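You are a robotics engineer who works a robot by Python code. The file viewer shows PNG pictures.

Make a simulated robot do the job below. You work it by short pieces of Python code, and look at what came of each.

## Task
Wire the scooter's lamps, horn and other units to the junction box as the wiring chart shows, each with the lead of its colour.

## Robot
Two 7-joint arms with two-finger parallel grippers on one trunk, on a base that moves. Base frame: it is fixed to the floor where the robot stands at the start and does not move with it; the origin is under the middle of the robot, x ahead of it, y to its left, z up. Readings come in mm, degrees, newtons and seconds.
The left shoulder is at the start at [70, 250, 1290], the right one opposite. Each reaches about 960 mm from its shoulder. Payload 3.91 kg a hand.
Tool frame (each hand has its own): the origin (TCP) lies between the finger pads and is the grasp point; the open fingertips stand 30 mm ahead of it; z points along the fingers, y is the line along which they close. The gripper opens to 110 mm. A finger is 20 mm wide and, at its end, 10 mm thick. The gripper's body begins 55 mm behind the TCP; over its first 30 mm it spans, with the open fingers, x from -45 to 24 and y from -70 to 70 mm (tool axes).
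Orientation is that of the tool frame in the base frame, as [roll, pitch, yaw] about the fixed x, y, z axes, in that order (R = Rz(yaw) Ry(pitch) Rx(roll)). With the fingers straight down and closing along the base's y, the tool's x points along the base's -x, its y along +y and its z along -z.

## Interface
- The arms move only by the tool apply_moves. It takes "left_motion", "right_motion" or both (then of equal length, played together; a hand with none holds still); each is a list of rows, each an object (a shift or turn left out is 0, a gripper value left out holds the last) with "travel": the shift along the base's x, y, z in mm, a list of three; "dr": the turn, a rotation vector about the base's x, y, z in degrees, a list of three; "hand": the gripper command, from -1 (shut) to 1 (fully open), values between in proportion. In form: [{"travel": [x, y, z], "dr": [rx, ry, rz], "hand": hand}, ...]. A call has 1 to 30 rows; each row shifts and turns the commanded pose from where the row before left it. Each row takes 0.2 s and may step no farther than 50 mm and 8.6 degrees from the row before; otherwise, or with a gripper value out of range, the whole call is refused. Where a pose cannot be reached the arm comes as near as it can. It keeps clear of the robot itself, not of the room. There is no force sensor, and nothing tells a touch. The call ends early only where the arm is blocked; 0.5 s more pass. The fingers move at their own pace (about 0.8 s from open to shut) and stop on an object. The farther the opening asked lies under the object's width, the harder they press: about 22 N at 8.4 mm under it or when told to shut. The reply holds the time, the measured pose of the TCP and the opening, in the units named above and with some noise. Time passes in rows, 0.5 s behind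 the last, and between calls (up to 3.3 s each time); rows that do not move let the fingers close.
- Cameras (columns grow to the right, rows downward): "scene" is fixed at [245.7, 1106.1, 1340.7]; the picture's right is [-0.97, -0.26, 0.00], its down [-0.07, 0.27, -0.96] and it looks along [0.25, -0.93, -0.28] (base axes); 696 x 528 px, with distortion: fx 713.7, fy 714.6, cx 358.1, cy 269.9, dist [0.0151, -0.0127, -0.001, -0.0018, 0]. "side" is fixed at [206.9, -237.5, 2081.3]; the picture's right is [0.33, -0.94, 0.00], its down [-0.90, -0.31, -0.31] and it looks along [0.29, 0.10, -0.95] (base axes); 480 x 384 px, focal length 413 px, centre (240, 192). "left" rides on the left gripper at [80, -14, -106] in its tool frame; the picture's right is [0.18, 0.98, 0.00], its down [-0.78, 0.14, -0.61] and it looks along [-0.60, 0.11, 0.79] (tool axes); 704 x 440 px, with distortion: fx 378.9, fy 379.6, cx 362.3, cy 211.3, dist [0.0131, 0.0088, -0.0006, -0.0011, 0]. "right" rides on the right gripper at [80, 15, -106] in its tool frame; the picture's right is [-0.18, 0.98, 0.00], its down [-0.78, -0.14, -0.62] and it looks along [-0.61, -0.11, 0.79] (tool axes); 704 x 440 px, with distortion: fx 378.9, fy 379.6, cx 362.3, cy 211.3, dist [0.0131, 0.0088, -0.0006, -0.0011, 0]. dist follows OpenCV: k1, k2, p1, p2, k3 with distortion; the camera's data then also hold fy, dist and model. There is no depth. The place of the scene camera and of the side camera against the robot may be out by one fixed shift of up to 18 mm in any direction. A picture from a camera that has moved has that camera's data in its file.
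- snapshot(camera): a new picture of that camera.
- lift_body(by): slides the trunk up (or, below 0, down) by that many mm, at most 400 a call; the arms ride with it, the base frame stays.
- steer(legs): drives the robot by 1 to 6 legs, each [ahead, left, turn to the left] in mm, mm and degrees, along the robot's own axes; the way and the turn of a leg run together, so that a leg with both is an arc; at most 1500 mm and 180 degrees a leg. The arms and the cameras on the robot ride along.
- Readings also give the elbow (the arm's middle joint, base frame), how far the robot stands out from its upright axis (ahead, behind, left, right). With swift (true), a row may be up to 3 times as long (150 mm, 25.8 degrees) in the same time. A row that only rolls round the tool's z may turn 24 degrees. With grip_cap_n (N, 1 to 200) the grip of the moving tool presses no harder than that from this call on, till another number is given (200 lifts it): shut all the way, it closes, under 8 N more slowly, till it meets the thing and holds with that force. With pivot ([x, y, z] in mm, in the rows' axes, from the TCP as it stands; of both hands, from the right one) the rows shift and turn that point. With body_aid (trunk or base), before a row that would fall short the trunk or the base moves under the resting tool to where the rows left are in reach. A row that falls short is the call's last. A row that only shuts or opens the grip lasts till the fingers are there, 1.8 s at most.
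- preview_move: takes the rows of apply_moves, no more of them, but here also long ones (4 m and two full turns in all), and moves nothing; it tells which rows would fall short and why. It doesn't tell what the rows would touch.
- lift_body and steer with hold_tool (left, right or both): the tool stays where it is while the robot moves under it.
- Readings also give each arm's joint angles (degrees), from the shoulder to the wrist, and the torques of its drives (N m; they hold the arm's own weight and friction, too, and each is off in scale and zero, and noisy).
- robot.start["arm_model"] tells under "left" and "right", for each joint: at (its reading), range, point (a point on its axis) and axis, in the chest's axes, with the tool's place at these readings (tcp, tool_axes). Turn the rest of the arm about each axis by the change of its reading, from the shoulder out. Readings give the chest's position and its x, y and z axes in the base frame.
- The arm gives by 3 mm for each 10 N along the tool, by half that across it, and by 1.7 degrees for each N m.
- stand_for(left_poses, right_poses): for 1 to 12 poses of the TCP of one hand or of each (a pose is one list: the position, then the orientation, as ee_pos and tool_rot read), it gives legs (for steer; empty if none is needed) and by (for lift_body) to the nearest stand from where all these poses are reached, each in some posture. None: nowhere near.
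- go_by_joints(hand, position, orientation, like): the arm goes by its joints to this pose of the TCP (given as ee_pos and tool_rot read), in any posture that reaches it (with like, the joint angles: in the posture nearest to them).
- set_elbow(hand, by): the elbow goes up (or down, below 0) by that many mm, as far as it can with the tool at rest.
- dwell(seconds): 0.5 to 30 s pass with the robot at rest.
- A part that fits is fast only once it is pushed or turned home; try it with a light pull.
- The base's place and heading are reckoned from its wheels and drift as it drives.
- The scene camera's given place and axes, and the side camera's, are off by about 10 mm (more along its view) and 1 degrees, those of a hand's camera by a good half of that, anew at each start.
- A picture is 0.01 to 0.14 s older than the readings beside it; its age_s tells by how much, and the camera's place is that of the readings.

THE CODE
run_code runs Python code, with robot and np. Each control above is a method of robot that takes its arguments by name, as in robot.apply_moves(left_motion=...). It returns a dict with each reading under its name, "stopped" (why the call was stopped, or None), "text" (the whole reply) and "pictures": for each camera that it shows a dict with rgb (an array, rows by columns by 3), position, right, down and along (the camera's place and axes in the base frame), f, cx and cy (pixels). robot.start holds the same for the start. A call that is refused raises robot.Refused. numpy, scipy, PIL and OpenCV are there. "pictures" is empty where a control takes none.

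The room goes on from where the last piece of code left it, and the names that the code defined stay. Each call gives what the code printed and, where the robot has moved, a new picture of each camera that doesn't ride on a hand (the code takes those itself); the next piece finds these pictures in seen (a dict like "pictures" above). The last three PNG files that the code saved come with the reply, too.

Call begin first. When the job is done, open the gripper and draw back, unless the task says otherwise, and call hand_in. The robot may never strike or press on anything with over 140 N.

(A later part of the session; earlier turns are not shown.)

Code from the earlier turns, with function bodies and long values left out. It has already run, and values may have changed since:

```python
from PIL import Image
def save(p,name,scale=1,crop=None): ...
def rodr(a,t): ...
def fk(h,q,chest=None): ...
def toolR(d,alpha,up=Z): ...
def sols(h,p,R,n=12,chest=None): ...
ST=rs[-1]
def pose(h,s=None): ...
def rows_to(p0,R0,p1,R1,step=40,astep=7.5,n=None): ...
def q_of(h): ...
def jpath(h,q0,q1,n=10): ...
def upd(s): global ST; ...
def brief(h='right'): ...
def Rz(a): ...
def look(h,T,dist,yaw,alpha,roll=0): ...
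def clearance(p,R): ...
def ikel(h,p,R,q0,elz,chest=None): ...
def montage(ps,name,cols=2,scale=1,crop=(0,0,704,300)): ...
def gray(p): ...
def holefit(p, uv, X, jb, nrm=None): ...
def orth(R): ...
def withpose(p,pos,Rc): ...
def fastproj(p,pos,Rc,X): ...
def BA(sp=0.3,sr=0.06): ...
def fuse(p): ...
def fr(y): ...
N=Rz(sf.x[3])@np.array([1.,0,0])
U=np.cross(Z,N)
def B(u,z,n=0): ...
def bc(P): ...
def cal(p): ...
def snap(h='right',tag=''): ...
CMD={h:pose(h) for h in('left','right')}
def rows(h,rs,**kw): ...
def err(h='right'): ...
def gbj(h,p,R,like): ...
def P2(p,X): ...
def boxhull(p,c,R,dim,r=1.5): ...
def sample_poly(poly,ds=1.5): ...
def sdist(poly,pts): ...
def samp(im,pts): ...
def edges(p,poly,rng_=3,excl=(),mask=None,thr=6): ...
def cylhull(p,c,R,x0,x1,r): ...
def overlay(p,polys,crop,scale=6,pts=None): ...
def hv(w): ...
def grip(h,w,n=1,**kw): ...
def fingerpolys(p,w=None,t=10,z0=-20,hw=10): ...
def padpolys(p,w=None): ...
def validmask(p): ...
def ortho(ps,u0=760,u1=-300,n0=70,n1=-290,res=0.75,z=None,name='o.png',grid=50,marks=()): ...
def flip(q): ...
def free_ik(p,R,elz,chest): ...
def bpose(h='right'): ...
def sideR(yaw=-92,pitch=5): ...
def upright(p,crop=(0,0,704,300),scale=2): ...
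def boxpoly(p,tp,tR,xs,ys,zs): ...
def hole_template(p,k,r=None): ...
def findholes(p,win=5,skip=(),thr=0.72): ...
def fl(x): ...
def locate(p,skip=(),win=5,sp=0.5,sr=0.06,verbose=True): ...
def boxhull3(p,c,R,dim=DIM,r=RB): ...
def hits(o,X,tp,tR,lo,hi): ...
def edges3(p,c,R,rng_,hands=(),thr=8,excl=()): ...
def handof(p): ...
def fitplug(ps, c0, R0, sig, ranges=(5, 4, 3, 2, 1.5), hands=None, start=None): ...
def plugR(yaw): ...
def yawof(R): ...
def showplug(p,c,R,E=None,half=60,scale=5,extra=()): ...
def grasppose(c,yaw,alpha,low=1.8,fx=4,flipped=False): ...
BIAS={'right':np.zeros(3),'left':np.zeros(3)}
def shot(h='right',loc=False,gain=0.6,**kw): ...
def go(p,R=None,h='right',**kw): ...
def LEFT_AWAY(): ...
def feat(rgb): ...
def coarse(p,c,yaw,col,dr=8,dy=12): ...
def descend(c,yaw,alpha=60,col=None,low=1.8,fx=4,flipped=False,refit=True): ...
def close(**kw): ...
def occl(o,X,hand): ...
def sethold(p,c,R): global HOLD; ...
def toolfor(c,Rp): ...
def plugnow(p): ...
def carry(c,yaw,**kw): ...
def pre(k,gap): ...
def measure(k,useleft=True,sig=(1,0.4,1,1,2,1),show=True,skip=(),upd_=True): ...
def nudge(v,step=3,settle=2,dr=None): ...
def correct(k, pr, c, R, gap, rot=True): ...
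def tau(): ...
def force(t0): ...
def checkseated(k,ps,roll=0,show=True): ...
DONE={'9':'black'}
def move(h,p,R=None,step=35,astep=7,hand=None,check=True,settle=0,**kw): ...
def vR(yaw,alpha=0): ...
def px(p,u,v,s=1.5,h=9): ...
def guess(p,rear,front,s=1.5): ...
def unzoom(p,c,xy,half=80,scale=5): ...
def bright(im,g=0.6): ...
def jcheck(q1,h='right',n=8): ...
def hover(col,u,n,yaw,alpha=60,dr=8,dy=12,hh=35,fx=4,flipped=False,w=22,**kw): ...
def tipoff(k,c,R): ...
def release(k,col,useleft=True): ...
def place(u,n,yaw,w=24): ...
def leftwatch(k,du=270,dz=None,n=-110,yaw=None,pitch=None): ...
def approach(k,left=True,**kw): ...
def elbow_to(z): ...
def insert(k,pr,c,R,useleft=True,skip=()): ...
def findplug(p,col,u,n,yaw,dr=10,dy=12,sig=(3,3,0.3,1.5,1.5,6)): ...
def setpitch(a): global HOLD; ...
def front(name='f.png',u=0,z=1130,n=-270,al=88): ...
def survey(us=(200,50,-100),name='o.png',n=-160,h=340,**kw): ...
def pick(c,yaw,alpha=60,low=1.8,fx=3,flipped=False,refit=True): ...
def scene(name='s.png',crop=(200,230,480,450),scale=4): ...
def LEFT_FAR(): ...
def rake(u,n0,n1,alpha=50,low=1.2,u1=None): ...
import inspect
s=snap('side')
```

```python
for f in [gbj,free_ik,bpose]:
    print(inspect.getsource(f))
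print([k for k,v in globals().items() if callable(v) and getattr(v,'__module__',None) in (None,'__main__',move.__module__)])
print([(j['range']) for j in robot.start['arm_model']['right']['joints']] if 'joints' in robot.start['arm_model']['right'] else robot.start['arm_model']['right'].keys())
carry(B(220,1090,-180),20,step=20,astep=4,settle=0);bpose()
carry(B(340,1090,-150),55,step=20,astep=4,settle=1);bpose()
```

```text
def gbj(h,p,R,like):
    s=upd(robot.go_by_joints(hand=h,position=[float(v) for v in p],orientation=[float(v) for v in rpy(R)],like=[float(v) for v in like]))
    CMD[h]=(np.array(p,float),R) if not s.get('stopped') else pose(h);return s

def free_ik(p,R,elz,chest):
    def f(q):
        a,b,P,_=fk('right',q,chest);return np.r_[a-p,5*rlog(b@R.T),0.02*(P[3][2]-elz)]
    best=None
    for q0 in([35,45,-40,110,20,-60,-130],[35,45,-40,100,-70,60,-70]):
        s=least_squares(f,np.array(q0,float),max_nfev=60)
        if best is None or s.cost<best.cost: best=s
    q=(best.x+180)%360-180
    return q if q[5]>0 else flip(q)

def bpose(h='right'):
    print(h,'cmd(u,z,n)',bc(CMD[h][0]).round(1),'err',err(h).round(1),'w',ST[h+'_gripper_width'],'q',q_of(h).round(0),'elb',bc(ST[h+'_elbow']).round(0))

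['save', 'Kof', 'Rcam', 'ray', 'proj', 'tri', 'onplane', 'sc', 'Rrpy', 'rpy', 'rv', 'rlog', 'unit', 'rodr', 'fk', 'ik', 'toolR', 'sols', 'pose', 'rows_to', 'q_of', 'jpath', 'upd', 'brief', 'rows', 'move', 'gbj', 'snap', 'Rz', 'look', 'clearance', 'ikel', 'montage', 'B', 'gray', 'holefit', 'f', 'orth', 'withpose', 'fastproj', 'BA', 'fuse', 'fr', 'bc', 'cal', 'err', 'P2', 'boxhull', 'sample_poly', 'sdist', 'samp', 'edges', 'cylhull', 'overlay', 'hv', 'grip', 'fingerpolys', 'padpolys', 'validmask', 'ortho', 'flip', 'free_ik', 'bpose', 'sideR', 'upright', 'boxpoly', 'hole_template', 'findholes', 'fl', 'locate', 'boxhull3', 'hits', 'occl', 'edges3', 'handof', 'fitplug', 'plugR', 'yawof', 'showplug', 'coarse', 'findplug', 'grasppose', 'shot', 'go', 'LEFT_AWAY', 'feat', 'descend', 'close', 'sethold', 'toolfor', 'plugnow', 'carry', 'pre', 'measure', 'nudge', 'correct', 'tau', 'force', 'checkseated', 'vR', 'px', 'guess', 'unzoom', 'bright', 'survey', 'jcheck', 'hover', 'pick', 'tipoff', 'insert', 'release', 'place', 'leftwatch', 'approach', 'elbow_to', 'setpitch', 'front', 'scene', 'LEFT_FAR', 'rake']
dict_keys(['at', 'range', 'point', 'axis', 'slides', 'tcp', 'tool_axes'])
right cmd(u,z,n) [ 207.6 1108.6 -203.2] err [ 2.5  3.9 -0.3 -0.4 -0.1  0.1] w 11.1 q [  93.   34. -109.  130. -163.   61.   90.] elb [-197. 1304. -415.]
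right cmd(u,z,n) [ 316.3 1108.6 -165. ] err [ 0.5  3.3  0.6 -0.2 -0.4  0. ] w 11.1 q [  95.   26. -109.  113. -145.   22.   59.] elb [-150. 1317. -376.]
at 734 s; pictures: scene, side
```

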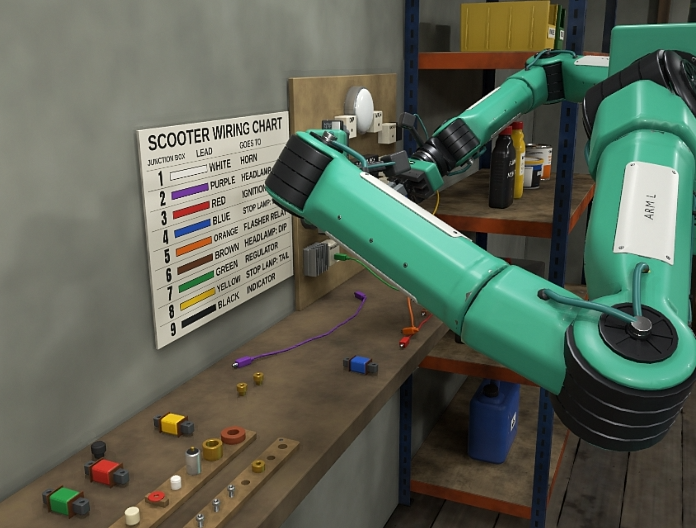

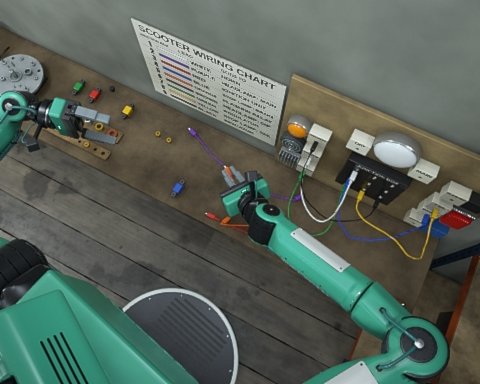

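```python
print(robot.start['arm_model']['right']['range'])
carry(B(350,1090,-150),70,step=20,astep=4,settle=1);bpose()
```

```text
[[-66.0, 170.0], [-23.0, 147.0], [-147.0, 147.0], [2.0, 144.0], [-164.0, 164.0], [-115.0, 115.0], [-172.0, 172.0]]
right cmd(u,z,n) [ 323.3 1108.6 -159.7] err [ 0.1  2.8  1.   0.1 -0.4  0.1] w 11.1 q [ 108.   19. -126.  105. -135.   -4.   53.] elb [-111. 1400. -366.]
at 736 s; pictures: scene, side
```

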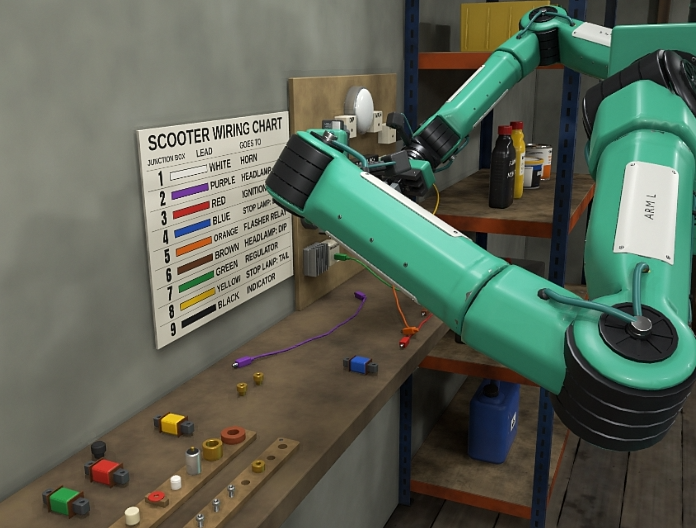

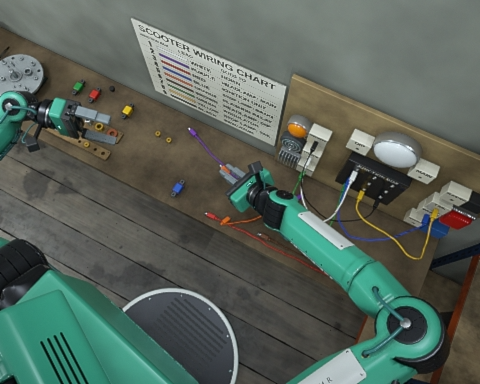

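```python
t,R=toolfor(B(340,1095,-165),plugR(50));t=t-BIAS['right']
chest=(np.array(ST['chest position']),np.array(ST['chest axes']).T)
q1=free_ik(t,R,1170,chest);q1=flip(q1) if abs(q1[4])>100 else q1;print(q1.round(0));jcheck(q1)
```

```text
[  69.   28.  -81.  117.   43.  -44. -144.]
tcp [ 328. 1111. -162.] clear(face,bench) [ 90. 227.] elb [-105. 1400. -366.]
tcp [ 361. 1136. -183.] clear(face,bench) [112. 250.] elb [-113. 1370. -363.]
tcp [ 379. 1168. -188.] clear(face,bench) [117. 269.] elb [-121. 1340. -362.]
tcp [ 382. 1195. -179.] clear(face,bench) [107. 288.] elb [-128. 1310. -363.]
tcp [ 372. 1208. -161.] clear(face,bench) [ 90. 296.] elb [-134. 1280. -367.]
tcp [ 354. 1202. -144.] clear(face,bench) [ 75. 292.] elb [-141. 1251. -374.]
tcp [ 336. 1178. -138.] clear(face,bench) [ 71. 278.] elb [-146. 1223. -383.]
tcp [ 323. 1145. -150.] clear(face,bench) [ 82. 259.] elb [-152. 1196. -394.]
tcp [ 318. 1114. -182.] clear(face,bench) [112. 230.] elb [-157. 1170. -407.]
at 736 s; pictures: none, as the robot has not moved
```

```python
q=q_of('right');q1=flip(q);print(q1.round(0));jcheck(q1,n=4)
s=gbj('right',*CMD['right'],q1);bpose()
```

```text
[ 108.   19. -126.  105.   45.    4. -127.]
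tcp [ 328. 1111. -162.] clear(face,bench) [ 90. 227.] elb [-105. 1400. -366.]
tcp [ 324. 1110. -153.] clear(face,bench) [ 81. 224.] elb [-105. 1400. -366.]
tcp [ 320. 1104. -153.] clear(face,bench) [ 81. 217.] elb [-105. 1400. -366.]
tcp [ 322. 1103. -160.] clear(face,bench) [ 88. 217.] elb [-105. 1400. -366.]
tcp [ 328. 1111. -162.] clear(face,bench) [ 90. 227.] elb [-105. 1400. -366.]
Traceback (most recent call last):
  File "code98", line 2, in <module>
    s=gbj('right',*CMD['right'],q1);bpose()
  File "code17", line 30, in gbj
    s=upd(robot.go_by_joints(hand=h,position=[float(v) for v in p],orientation=[float(v) for v in rpy(R)],like=[float(v) for v in like]))
          ~~~~~~~~~~~~~~~~~~^^^^^^^^^^^^^^^^^^^^^^^^^^^^^^^^^^^^^^^^^^^^^^^^^^^^^^^^^^^^^^^^^^^^^^^^^^^^^^^^^^^^^^^^^^^^^^^^^^^^^^^^^^^^
Refused: it found no way there; nothing moved
at 736 s; pictures: scene, side
```

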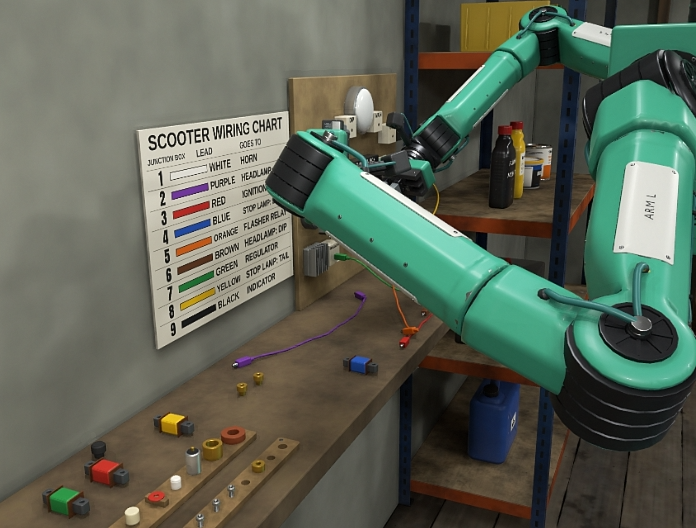

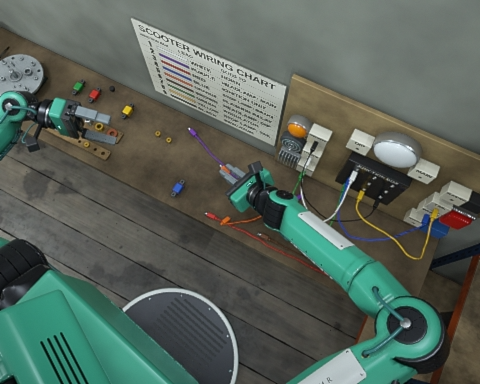

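```python
for (u_,z_,n_,yw,ez) in [(340,1080,-175,55,1280),(340,1070,-185,50,1220),(340,1060,-185,50,1170)]:
    t,R=toolfor(B(u_,z_,n_),plugR(yw));t=t-BIAS['right']
    q1=free_ik(t,R,ez,chest);q1=flip(q1) if abs(q1[4])>100 else q1;print(q1.round(0));jcheck(q1,n=4)
    try:
        s=gbj('right',t,R,q1);print(s['stopped']);break
    except robot.Refused as e: print('refused',e)
bpose()
```

```text
[  89.   29. -104.  116.   36.  -26. -126.]
tcp [ 328. 1111. -162.] clear(face,bench) [ 90. 227.] elb [-105. 1400. -366.]
tcp [ 352. 1139. -179.] clear(face,bench) [107. 251.] elb [-121. 1369. -367.]
tcp [ 351. 1157. -170.] clear(face,bench) [ 97. 262.] elb [-136. 1339. -371.]
tcp [ 332. 1140. -162.] clear(face,bench) [ 91. 252.] elb [-150. 1309. -378.]
tcp [ 316. 1099. -190.] clear(face,bench) [119. 215.] elb [-164. 1280. -388.]
refused it found no way there; nothing moved
[  78.   29.  -95.  119.   32.  -37. -127.]
tcp [ 328. 1111. -162.] clear(face,bench) [ 90. 227.] elb [-105. 1400. -366.]
tcp [ 365. 1147. -191.] clear(face,bench) [120. 253.] elb [-122. 1353. -365.]
tcp [ 364. 1173. -179.] clear(face,bench) [107. 268.] elb [-138. 1307. -370.]
tcp [ 338. 1148. -166.] clear(face,bench) [ 96. 252.] elb [-153. 1262. -381.]
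tcp [ 318. 1089. -202.] clear(face,bench) [132. 205.] elb [-166. 1220. -398.]
refused it found no way there; nothing moved
[  70.   30.  -88.  119.   34.  -40. -137.]
tcp [ 328. 1111. -162.] clear(face,bench) [ 90. 227.] elb [-105. 1400. -366.]
tcp [ 373. 1151. -194.] clear(face,bench) [122. 254.] elb [-123. 1340. -363.]
tcp [ 369. 1179. -176.] clear(face,bench) [105. 270.] elb [-138. 1280. -370.]
tcp [ 338. 1146. -160.] clear(face,bench) [ 91. 247.] elb [-152. 1223. -387.]
tcp [ 318. 1079. -202.] clear(face,bench) [132. 195.] elb [-164. 1170. -413.]
refused it found no way there; nothing moved
right cmd(u,z,n) [ 323.3 1108.6 -159.7] err [ 0.1  2.8  1.   0.1 -0.4  0.1] w 11.1 q [ 108.   19. -126.  105. -135.   -4.   53.] elb [-111. 1400. -366.]
at 736 s; pictures: scene, side
```

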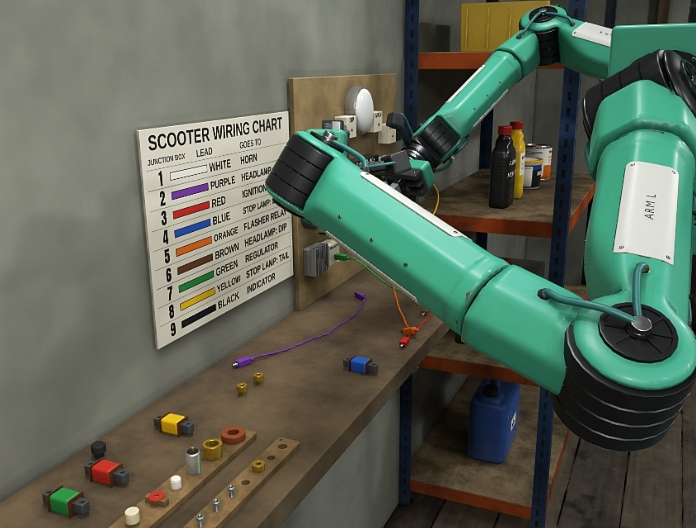

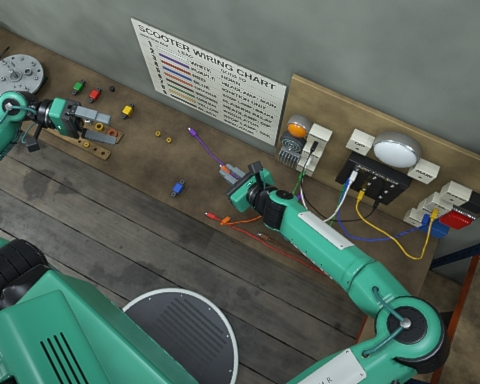

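```python
def unwind(target=25,q6=-24,stepq=28):
    p0=CMD['right'][0].copy()
    for it in range(12):
        q=q_of('right')
        if q[4]>target-12 and q[5]<-10: break
        q1=q.copy();d=0 if it==0 else min(stepq,target-q[4]);q1[5]=q6;q1[4]+=d;q1[6]-=d
        _,b0,_,_=fk('right',q);_,b1,_,_=fk('right',q1)
        R=b1@b0.T@CMD['right'][1]
        move('right',p0,R,astep=5,settle=0);bpose();print('   axis (u,z,n)',np.round([R[:,2]@U,R[2,2],R[:,2]@N],2),'y_z',R[2,1].round(2))
unwind()
```

```text
right cmd(u,z,n) [ 323.3 1108.6 -159.7] err [ 1.6  3.2  0.7  0.2 -0.3  0.3] w 11.1 q [ 105.   17. -130.   95. -139.  -32.   55.] elb [-100. 1381. -357.]
   axis (u,z,n) [ 0.95 -0.3   0.06] y_z -0.11
right cmd(u,z,n) [ 323.3 1108.6 -159.7] err [ 1.8  3.   0.8 -0.2 -0.5  0.3] w 11.1 q [  91.   27. -111.  104. -133.   -6.   35.] elb [-156. 1291. -377.]
   axis (u,z,n) [ 0.91 -0.27  0.32] y_z 0.02
right cmd(u,z,n) [ 323.3 1108.6 -159.7] err [ 0.7  3.6  1.7  0.1 -0.4 -0.2] w 11.1 q [  72.   29.  -96.  101. -138.  -16.   26.] elb [-165. 1178. -407.]
   axis (u,z,n) [0.94 0.05 0.33] y_z 0.03
right cmd(u,z,n) [ 323.3 1108.6 -159.7] err [ 0.6  4.   1.5 -0.1 -0.2 -0. ] w 11.1 q [  55.   28.  -80.  102. -136.  -14.   12.] elb [-150. 1085. -449.]
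   axis (u,z,n) [0.87 0.22 0.44] y_z 0.04
right cmd(u,z,n) [ 323.3 1108.6 -159.7] err [ 1.4  3.9  2.3 -0.3 -0.2 -0.3] w 11.1 q [  38.   22.  -66.  102. -136.  -14.   -1.] elb [-104. 1006. -495.]
   axis (u,z,n) [0.75 0.38 0.55] y_z 0.01
right cmd(u,z,n) [ 323.3 1108.6 -159.7] err [-0.6  2.9  1.4 -0.3 -0.3 -0.3] w 11.1 q [  24.   14.  -53.  102. -137.  -14.  -13.] elb [ -32.  941. -549.]
   axis (u,z,n) [0.58 0.48 0.66] y_z -0.05
right cmd(u,z,n) [ 323.3 1108.6 -159.7] err [ 1.   4.   1.8 -0.3 -0.1 -0.5] w 11.1 q [  13.    2.  -44.  102. -139.  -14.  -25.] elb [  55.  906. -605.]
   axis (u,z,n) [0.38 0.52 0.76] y_z -0.14
right cmd(u,z,n) [ 323.3 1108.6 -159.7] err [ 0.8  3.3  2.4 -0.4 -0.2 -0.4] w 11.1 q [   7.   -6.  -41.  102. -125.  -19.  -48.] elb [ 121.  903. -632.]
   axis (u,z,n) [0.17 0.5  0.85] y_z -0.23
right cmd(u,z,n) [ 323.3 1108.6 -159.7] err [ 2.   3.5  1.8 -0.5  0.1 -0.2] w 11.1 q [  7.  -7. -44. 105. -88. -27. -86.] elb [ 126.  903. -628.]
   axis (u,z,n) [0.06 0.37 0.93] y_z -0.28
right cmd(u,z,n) [ 323.3 1108.6 -159.7] err [ 1.   4.   1.1 -0.6 -0.2 -0.3] w 11.1 q [  13.   -1.  -47.  111.  -52.  -31. -116.] elb [  77.  905. -602.]
   axis (u,z,n) [0.2  0.21 0.96] y_z -0.21
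right cmd(u,z,n) [ 323.3 1108.6 -159.7] err [ 2.1  3.   1.9 -0.2 -0.4  0.2] w 11.1 q [  24.   12.  -54.  113.  -31.  -29. -122.] elb [ -22.  940. -549.]
   axis (u,z,n) [0.44 0.15 0.88] y_z -0.11
right cmd(u,z,n) [ 323.3 1108.6 -159.7] err [ 2.5  2.9  0.9 -0.3 -0.2 -0.1] w 11.1 q [  37.   21.  -63.  113.  -15.  -25. -123.] elb [ -97.  997. -499.]
   axis (u,z,n) [0.63 0.07 0.78] y_z -0.04
at 752 s; pictures: scene, side
```

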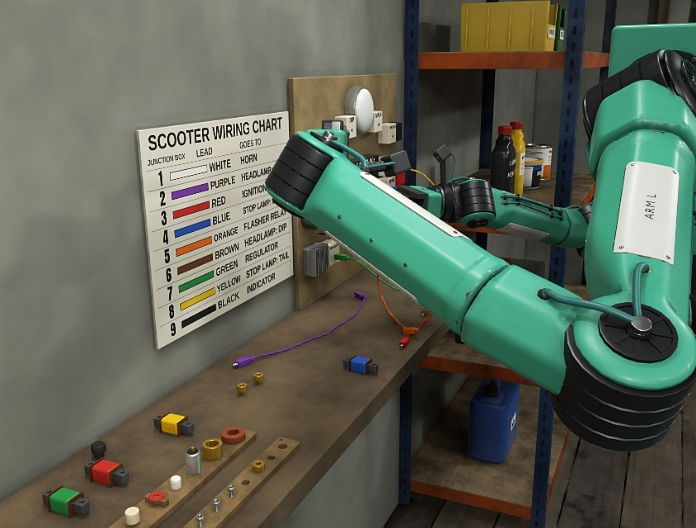

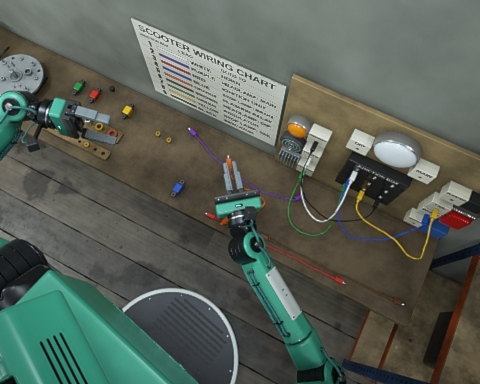

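```python
carry(B(300,1090,-175),20,step=20,astep=5,settle=1);bpose()
carry(B(200,1090,-195),0,step=20,astep=5,settle=1);elbow_to(1080)
carry(B(60,1100,-195),0,step=20,astep=5,settle=1);elbow_to(1080)
LEFT_AWAY()
p=shot(loc=True,skip=tuple(DONE));c0,R0=plugnow(p);c2,R2,d,E,st=fitplug([p],c0,R0,(1.5,0.4,1,1,2,1),(3,2,1.5,1.2),hands=[handof(p)]);print(d.round(1),st)
save(p,'b.png',1.6)
s=snap('side');save(s,'a.png',4,(170,130,450,310))
```

```text
right cmd(u,z,n) [ 287.6 1108.6 -198.2] err [ 0.1  3.9  1.3 -0.6  0.   0.4] w 11.1 q [  51.   19.  -68.  125.   12.  -80. -128.] elb [ -97. 1055. -430.]
right cmd(u,z,n) [ 195.5 1108.6 -219.4] err [ 1.3  4.2  3.9 -0.6 -0.1  0.2] w 11.1 q [  53.   27.  -70.  132.    5.  -95. -113.] elb [-143. 1081. -448.]
right cmd(u,z,n) [  55.5 1118.6 -219.4] err [ 2.   4.   2.1 -0.5  0.   0.3] w 11.1 q [  40.   46.  -48.  136.   16.  -79. -126.] elb [-234. 1077. -567.]
locate {'ign': 0.03} shift [ 0.31  0.29  0.    0.01 -0.01  0.03]
[ 0.2  0.   0.2  0.4 -0.5  0.5] (59, 0.13, 0.95)
at 761 s; pictures: scene, side, b.png, a.png
```

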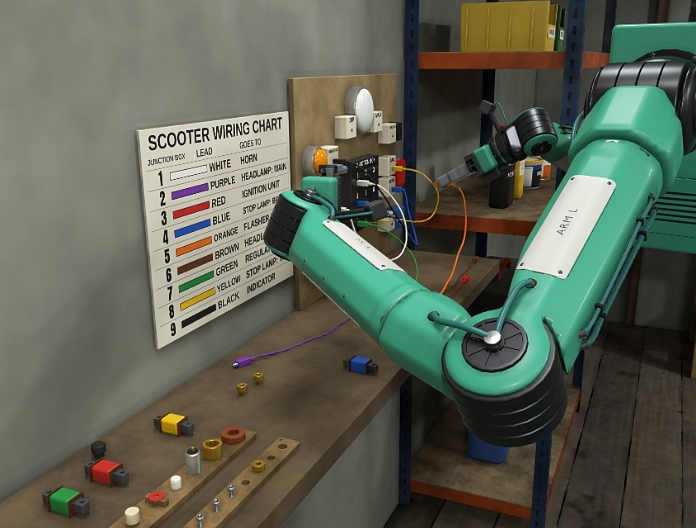

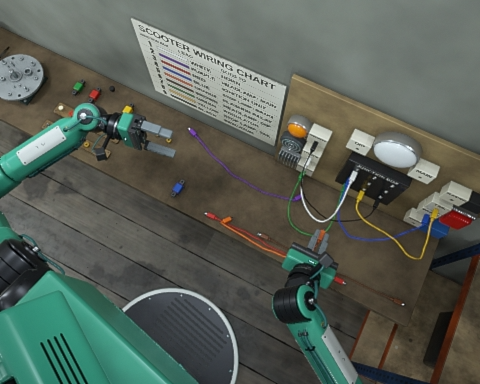

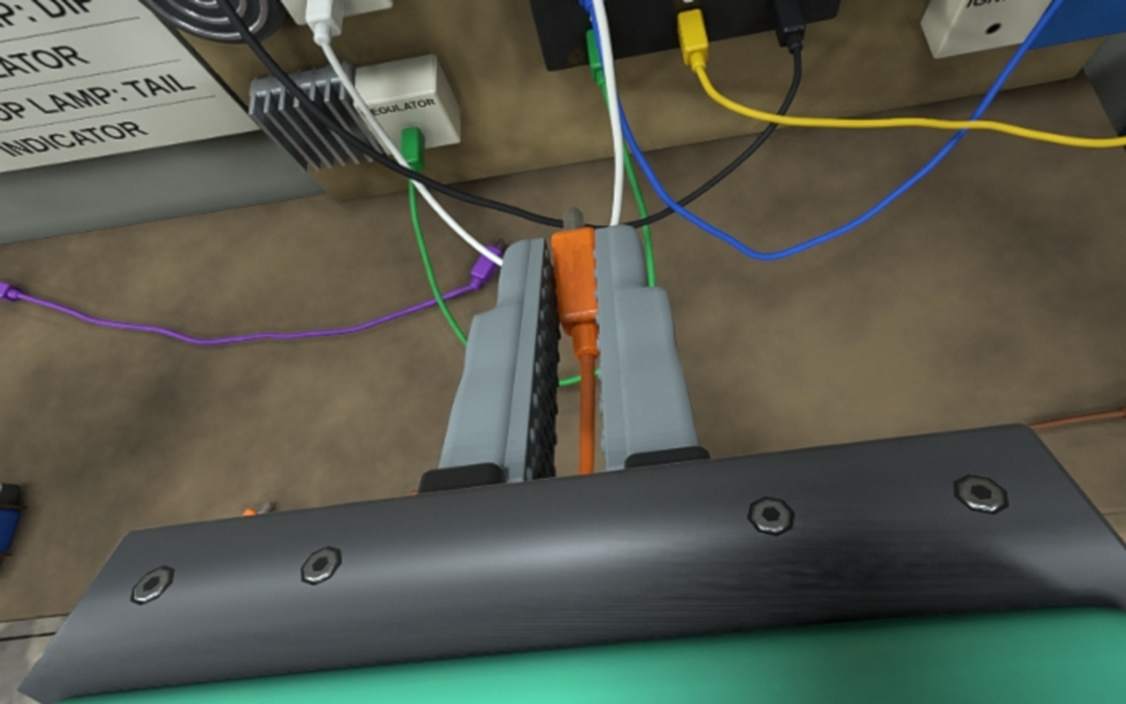

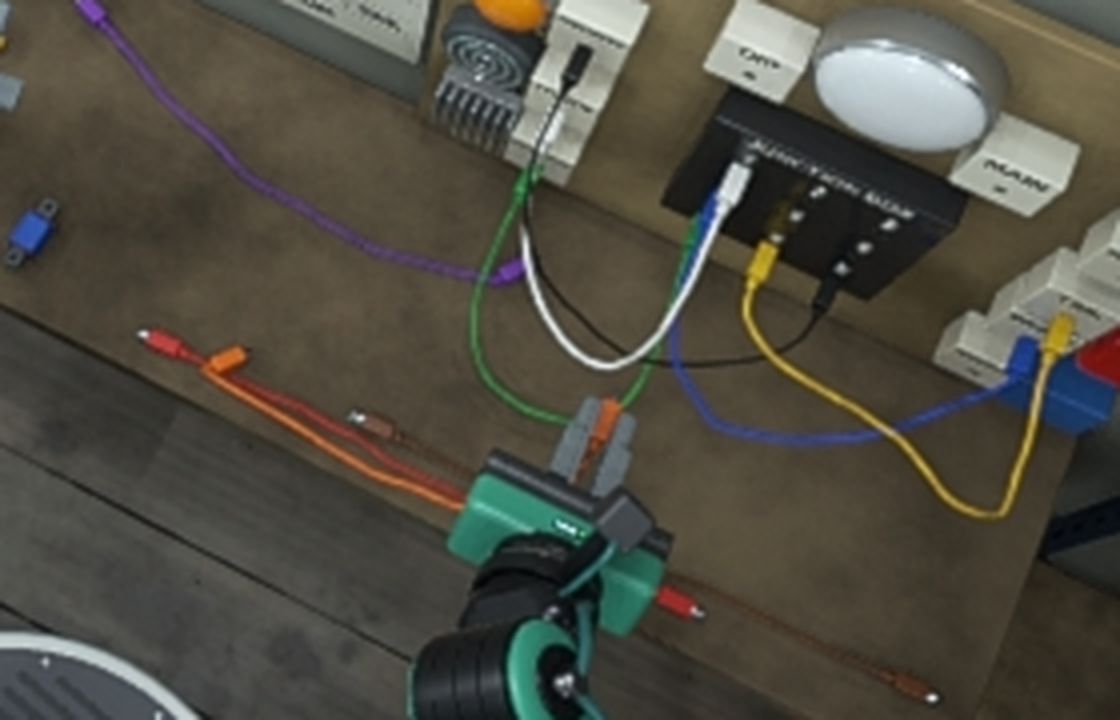

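```python
carry(B(0,1095,-150),0,step=20,settle=0)
carry(B(0,1075,-75),0,step=15,settle=0)
pr,ps,c,R=approach('5',dz=30,n=-110)
```

```text
right cmd(u,z,n) [  -4.2 1063.1  -68.6] err [-0.   2.2  2.  -0.5  0.   0.3] w 11.1 q [  45.   40.  -50.  107.   20.  -58. -136.] elb [-212. 1081. -530.]
locate {'5': 0.14, '6': 0.13, 'ign': 0.03} shift [ 0.84  0.76  0.36 -0.03 -0.02  0.08]
left cmd(u,z,n) [ 290.  1075.7 -110. ] err [-2.6 -0.1  0.8 -0.1  0.3  0.3] w 109.8 q [  31.   32.  -32.   98.  -68.   52. -154.] elb [ 723. 1006. -369.]
5: tip off u 0.02 z -0.18 n -7.46 | yaw 0.9 pitch 0.2 | d [ 0.4  0.1 -0.   0.1 -0.2  0.5] (81, 0.16, 0.88) [61, 20] holes [3, 2]
at 769 s; pictures: scene, side, m.png, a.png
```

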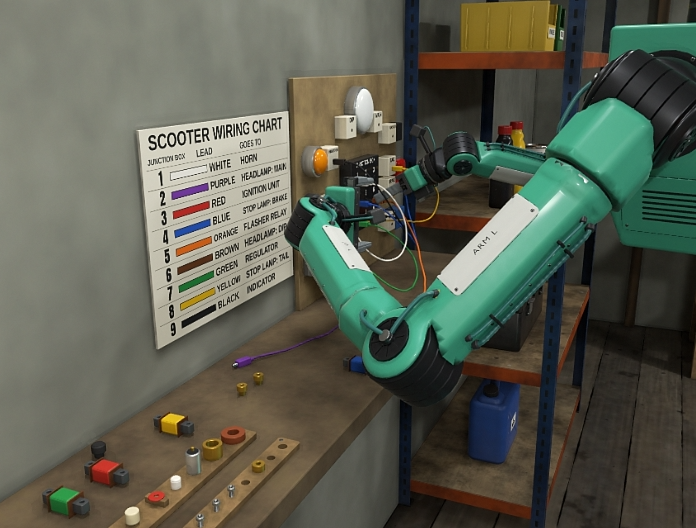

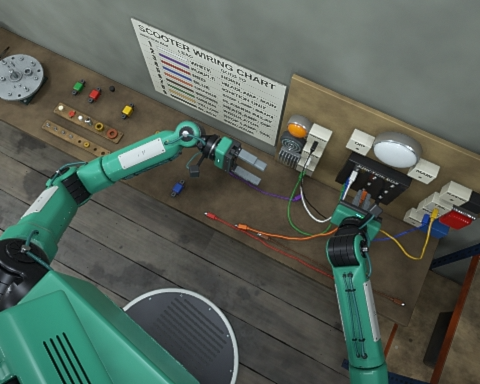

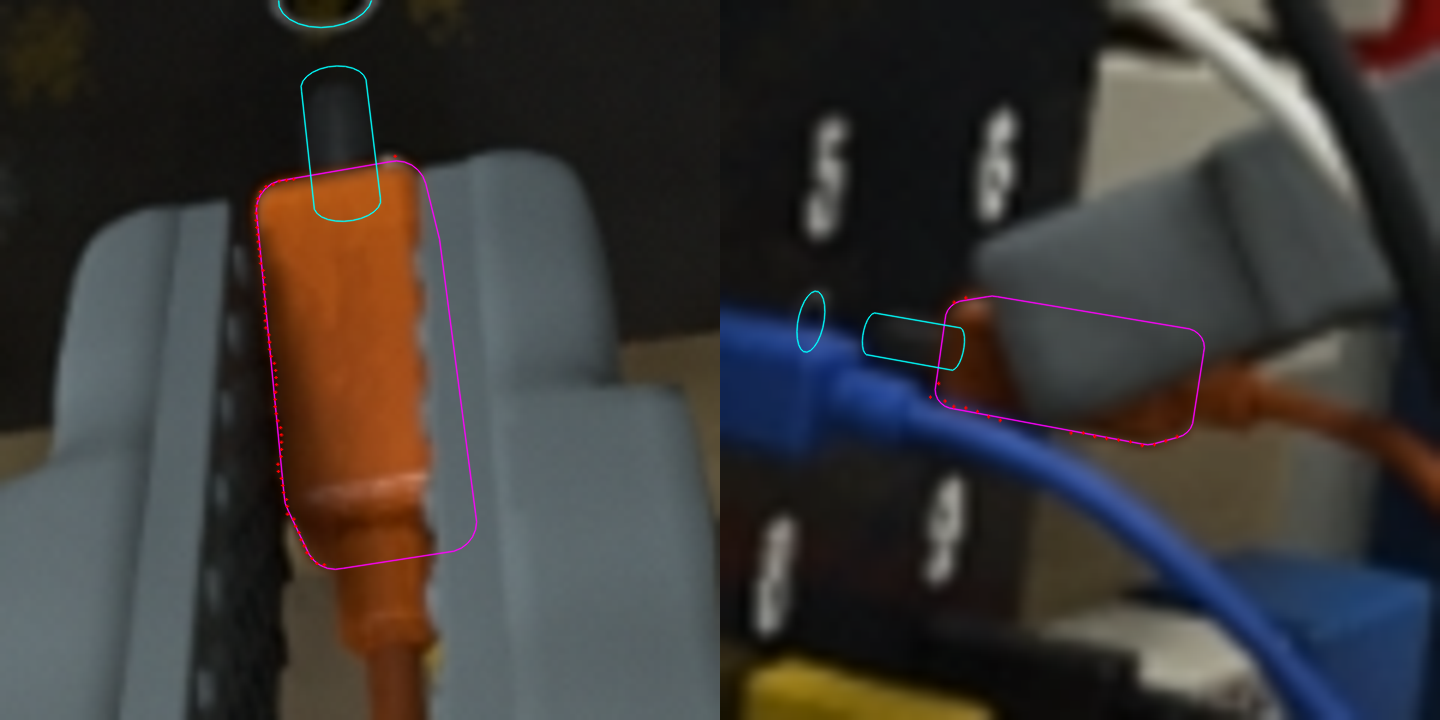

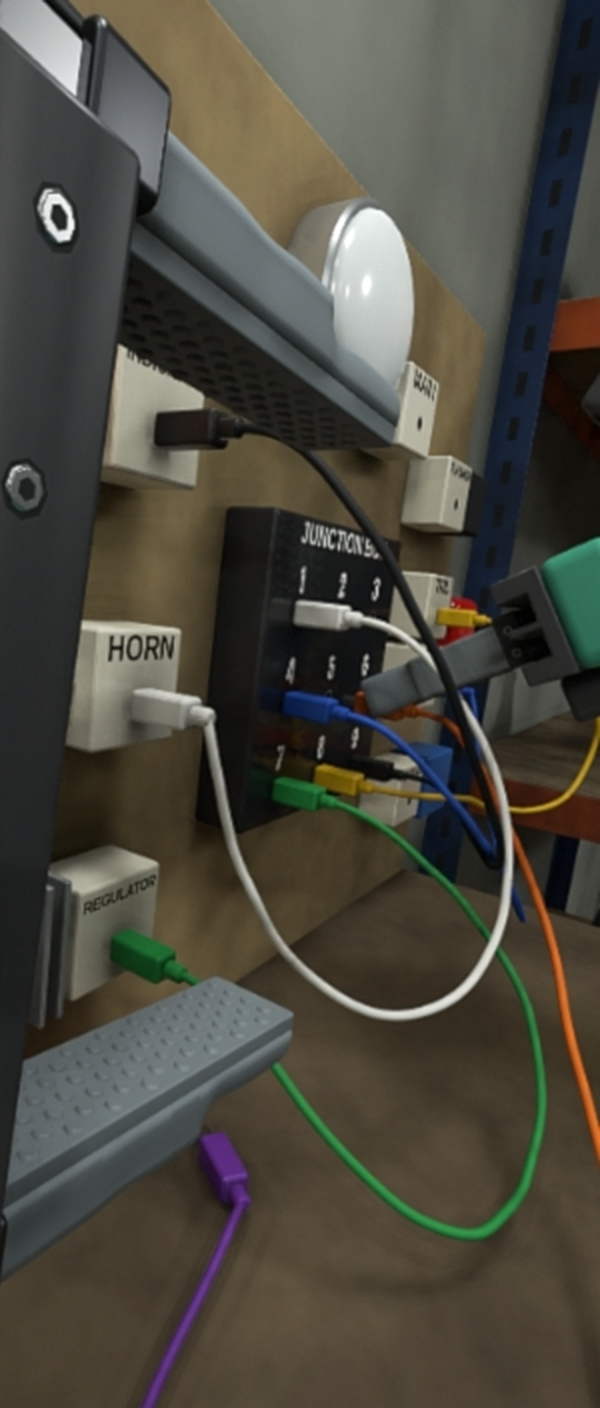

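```python
leftwatch('5',dz=70,n=-110)
pr,ps,c,R=measure('5',True,skip=tuple(DONE))
```

```text
left cmd(u,z,n) [ 290.  1115.7 -110. ] err [-1.6  0.   0.6  0.   0.1  0.3] w 109.8 q [  35.   34.  -34.  101.  -71.   52. -146.] elb [ 734. 1029. -347.]
5: tip off u -0.19 z -0.21 n -7.71 | yaw 0.8 pitch 0.1 | d [ 0.5  0.1 -0.1  0.1 -0.1  0.5] (76, 0.17, 0.91) [61, 15] holes [3, 2]
at 770 s; pictures: scene, side, m.png
```

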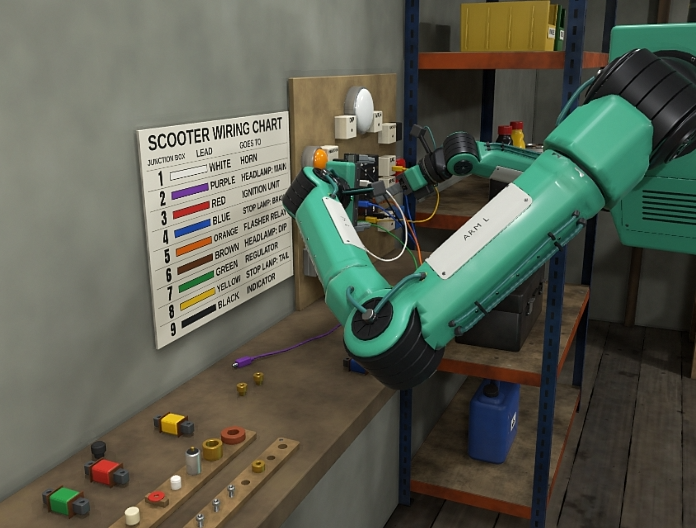

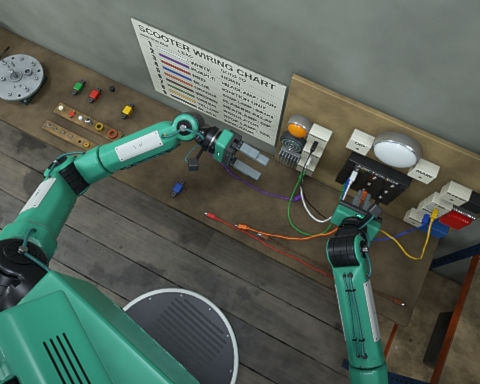

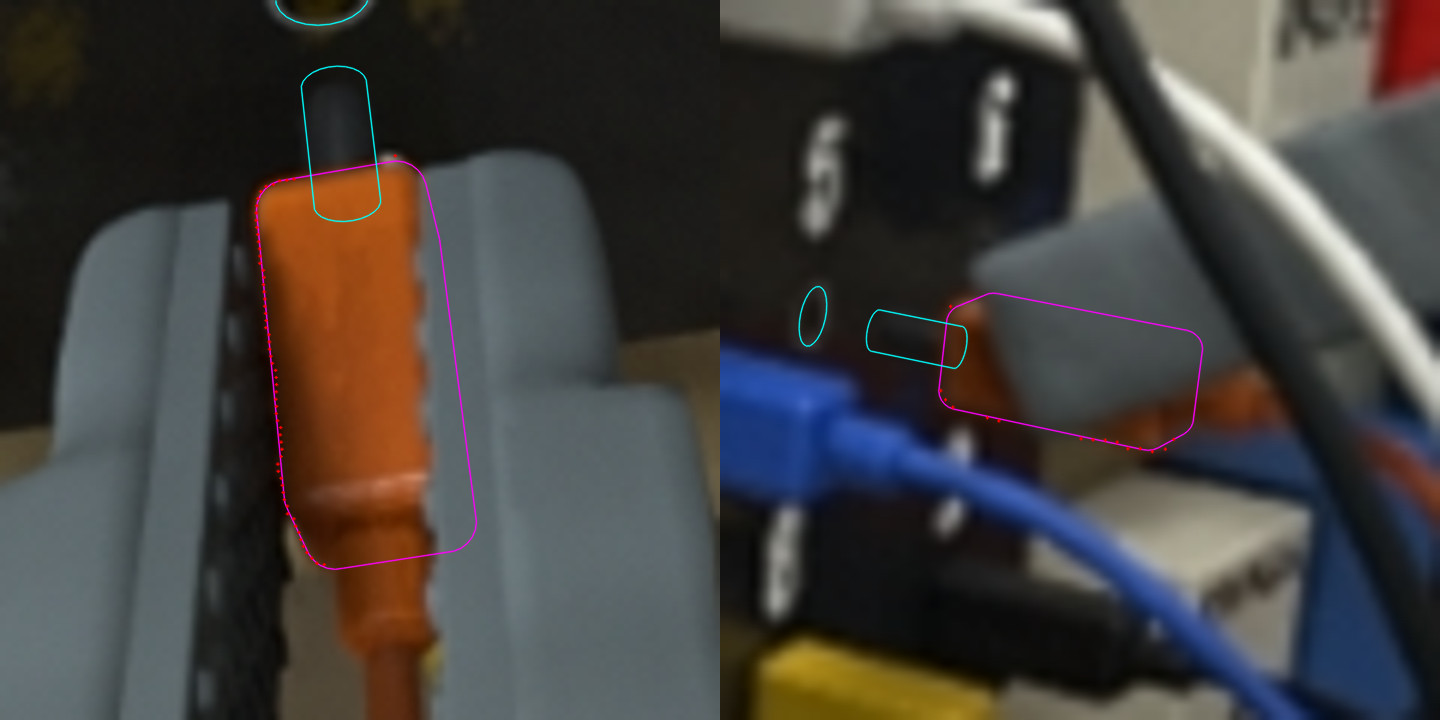

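```python
dep=insert('5',pr,c,R);print('depth',dep)
Image.open('m.png').save('b.png')
if dep>8.8: release('5','orange')
```

```text
hold [-5.06  0.52 30.24] pitch 59.9
5: tip off u 0.77 z 0.43 n -2.27 | yaw 0.9 pitch 0.2 | d [ 0.1  0.1 -0.3  0.3 -0.   0.5] (81, 0.15, 0.94) [63, 18] holes [3, 2]
5: tip off u -0.04 z 0.19 n -2.08 | yaw 0.8 pitch 0.2 | d [ 0.   0.1 -0.1  0.2 -0.1  0.5] (79, 0.14, 0.91) [62, 17] holes [3, 2]
5: tip off u 0.07 z 0.04 n 3.36 | yaw 1.0 pitch -0.0 | d [-0.2  0.   0.2  0.2 -0.   0.5] (78, 0.16, 0.88) [63, 15] holes [3, 2]
   F [-1.3 -0.2  3.3]
5: tip off u 0.04 z 0.52 n 10.24 | yaw 0.9 pitch -0.1 | d [-0.5 -0.1  0.7 -0.1 -0.2  0.6] (74, 0.16, 0.8) [59, 15] holes [3, 2]
   F [ 0.6  0.1 11.1]
move err right [ 3.7  3.1  2.6 -0.5 -0.3  0.4]
5: tip off u 0.08 z 0.53 n 10.25 | yaw 0.9 pitch 0.6 | d [-0.4 -0.   0.6  0.1 -0.2  0.5] (70, 0.14, 0.86) [59, 11] holes [3, 1]
   pull F [ 1.3 -0.4 -4.8]
5: tip off u 0.03 z 0.34 n 10.33 | yaw 0.8 pitch -0.1 | d [-0.4 -0.   0.6 -0.  -0.2  0.6] (74, 0.14, 0.85) [60, 14] holes [3, 2]
   F [1.  2.4 6.4]
depth 10.285216644517527
5 seat gap -0.38 d [ 0.4  0.2  0.1  0.9 -0.   0.8] (138, 0.13, 0.9)
at 781 s; pictures: scene, side, b.png, a.png, m.png
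```

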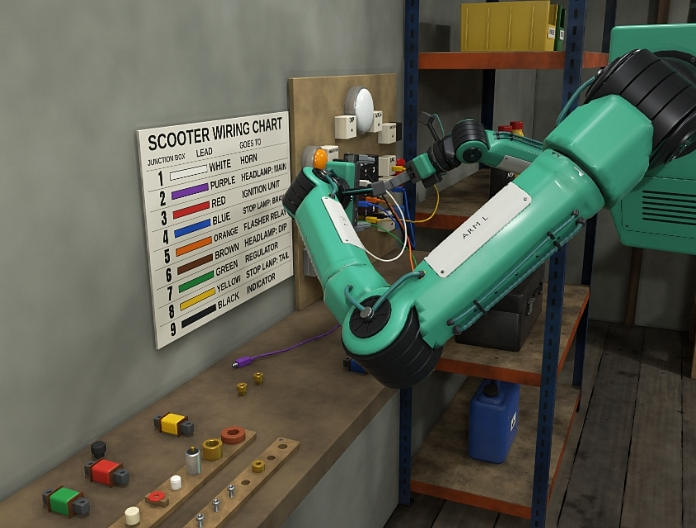

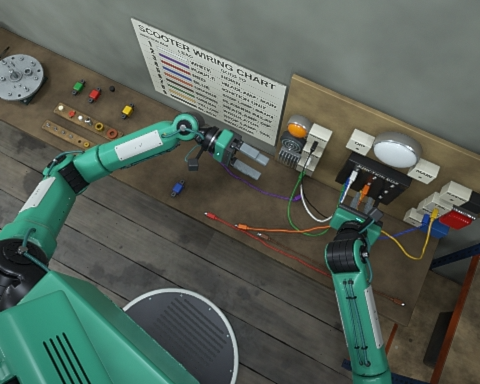

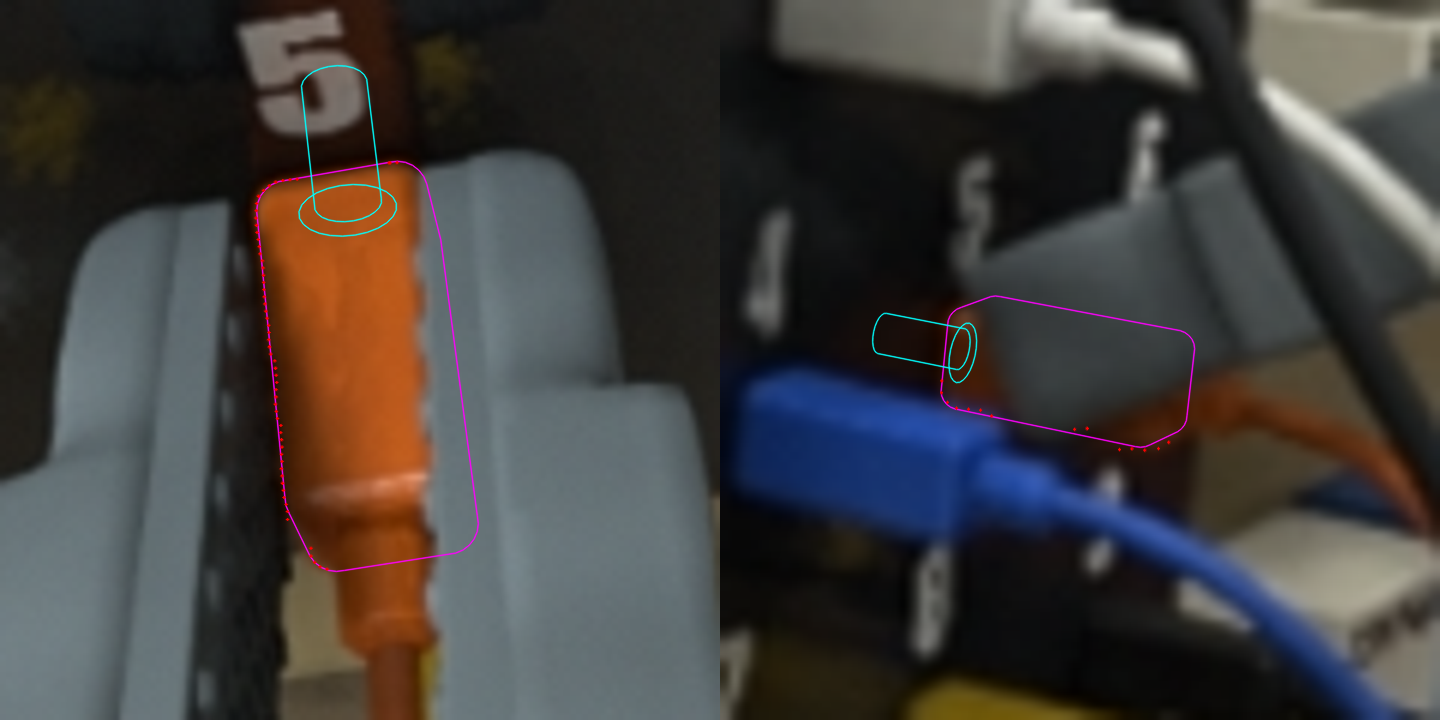

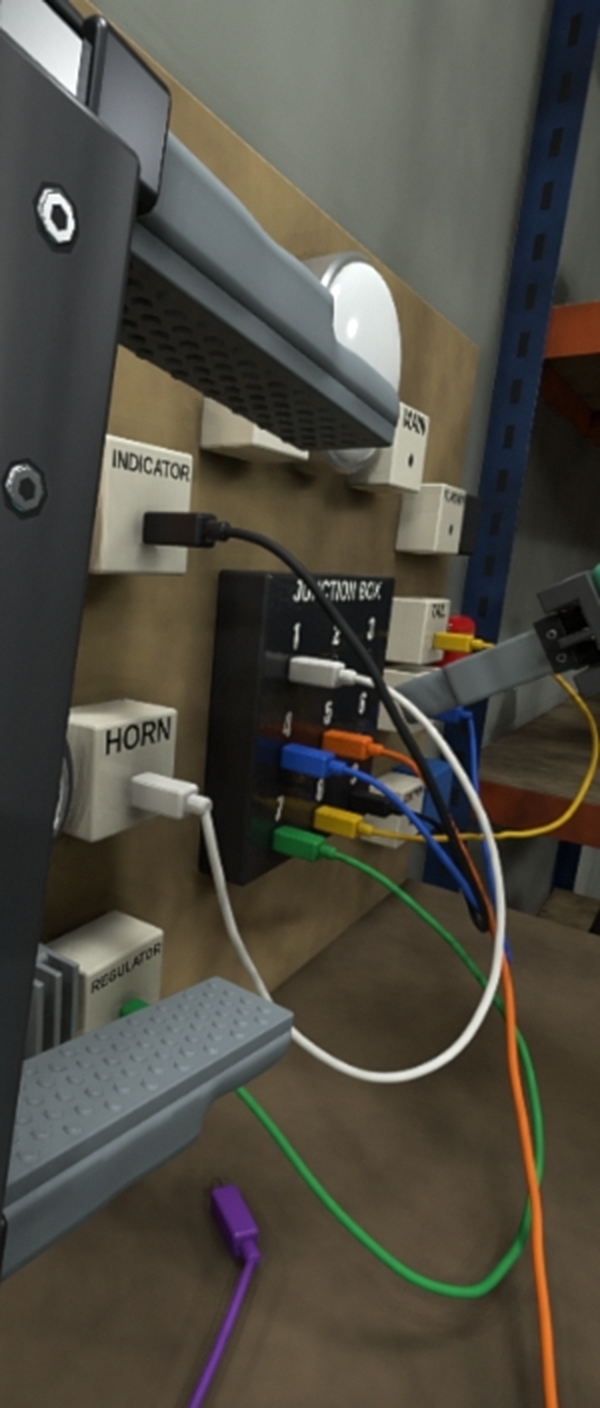

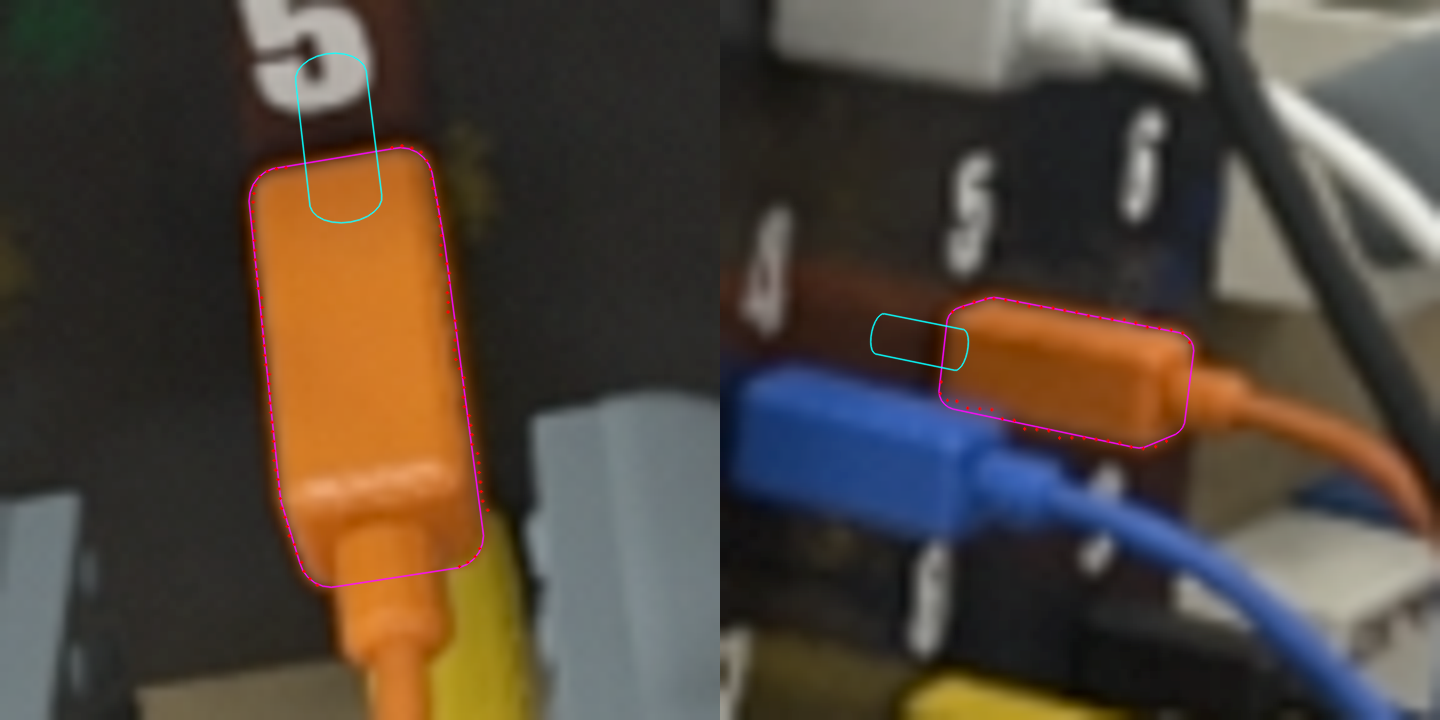

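```python
LEFT_AWAY();LEFT_FAR()
move('right',B(0,1120,-190),vR(0,60),step=25,settle=0)
p_,R_=look('right',B(230,860,-190),300,0,45,0);move('right',p_,R_,hand=1,settle=1);bpose();p=shot();ortho([p],u0=450,u1=0,n0=-50,n1=-290,res=0.4)
save(p,'a.png',1.5)
```

```text
right cmd(u,z,n) [ 221.2 1009.6 -273.5] err [ 1.5  1.7  1.  -0.4 -0.   0.3] w 109.7 q [  36.   22.  -67.  131.    3.  -99. -120.] elb [ -97.  989. -508.]
at 788 s; pictures: scene, side, o.png, a.png
```

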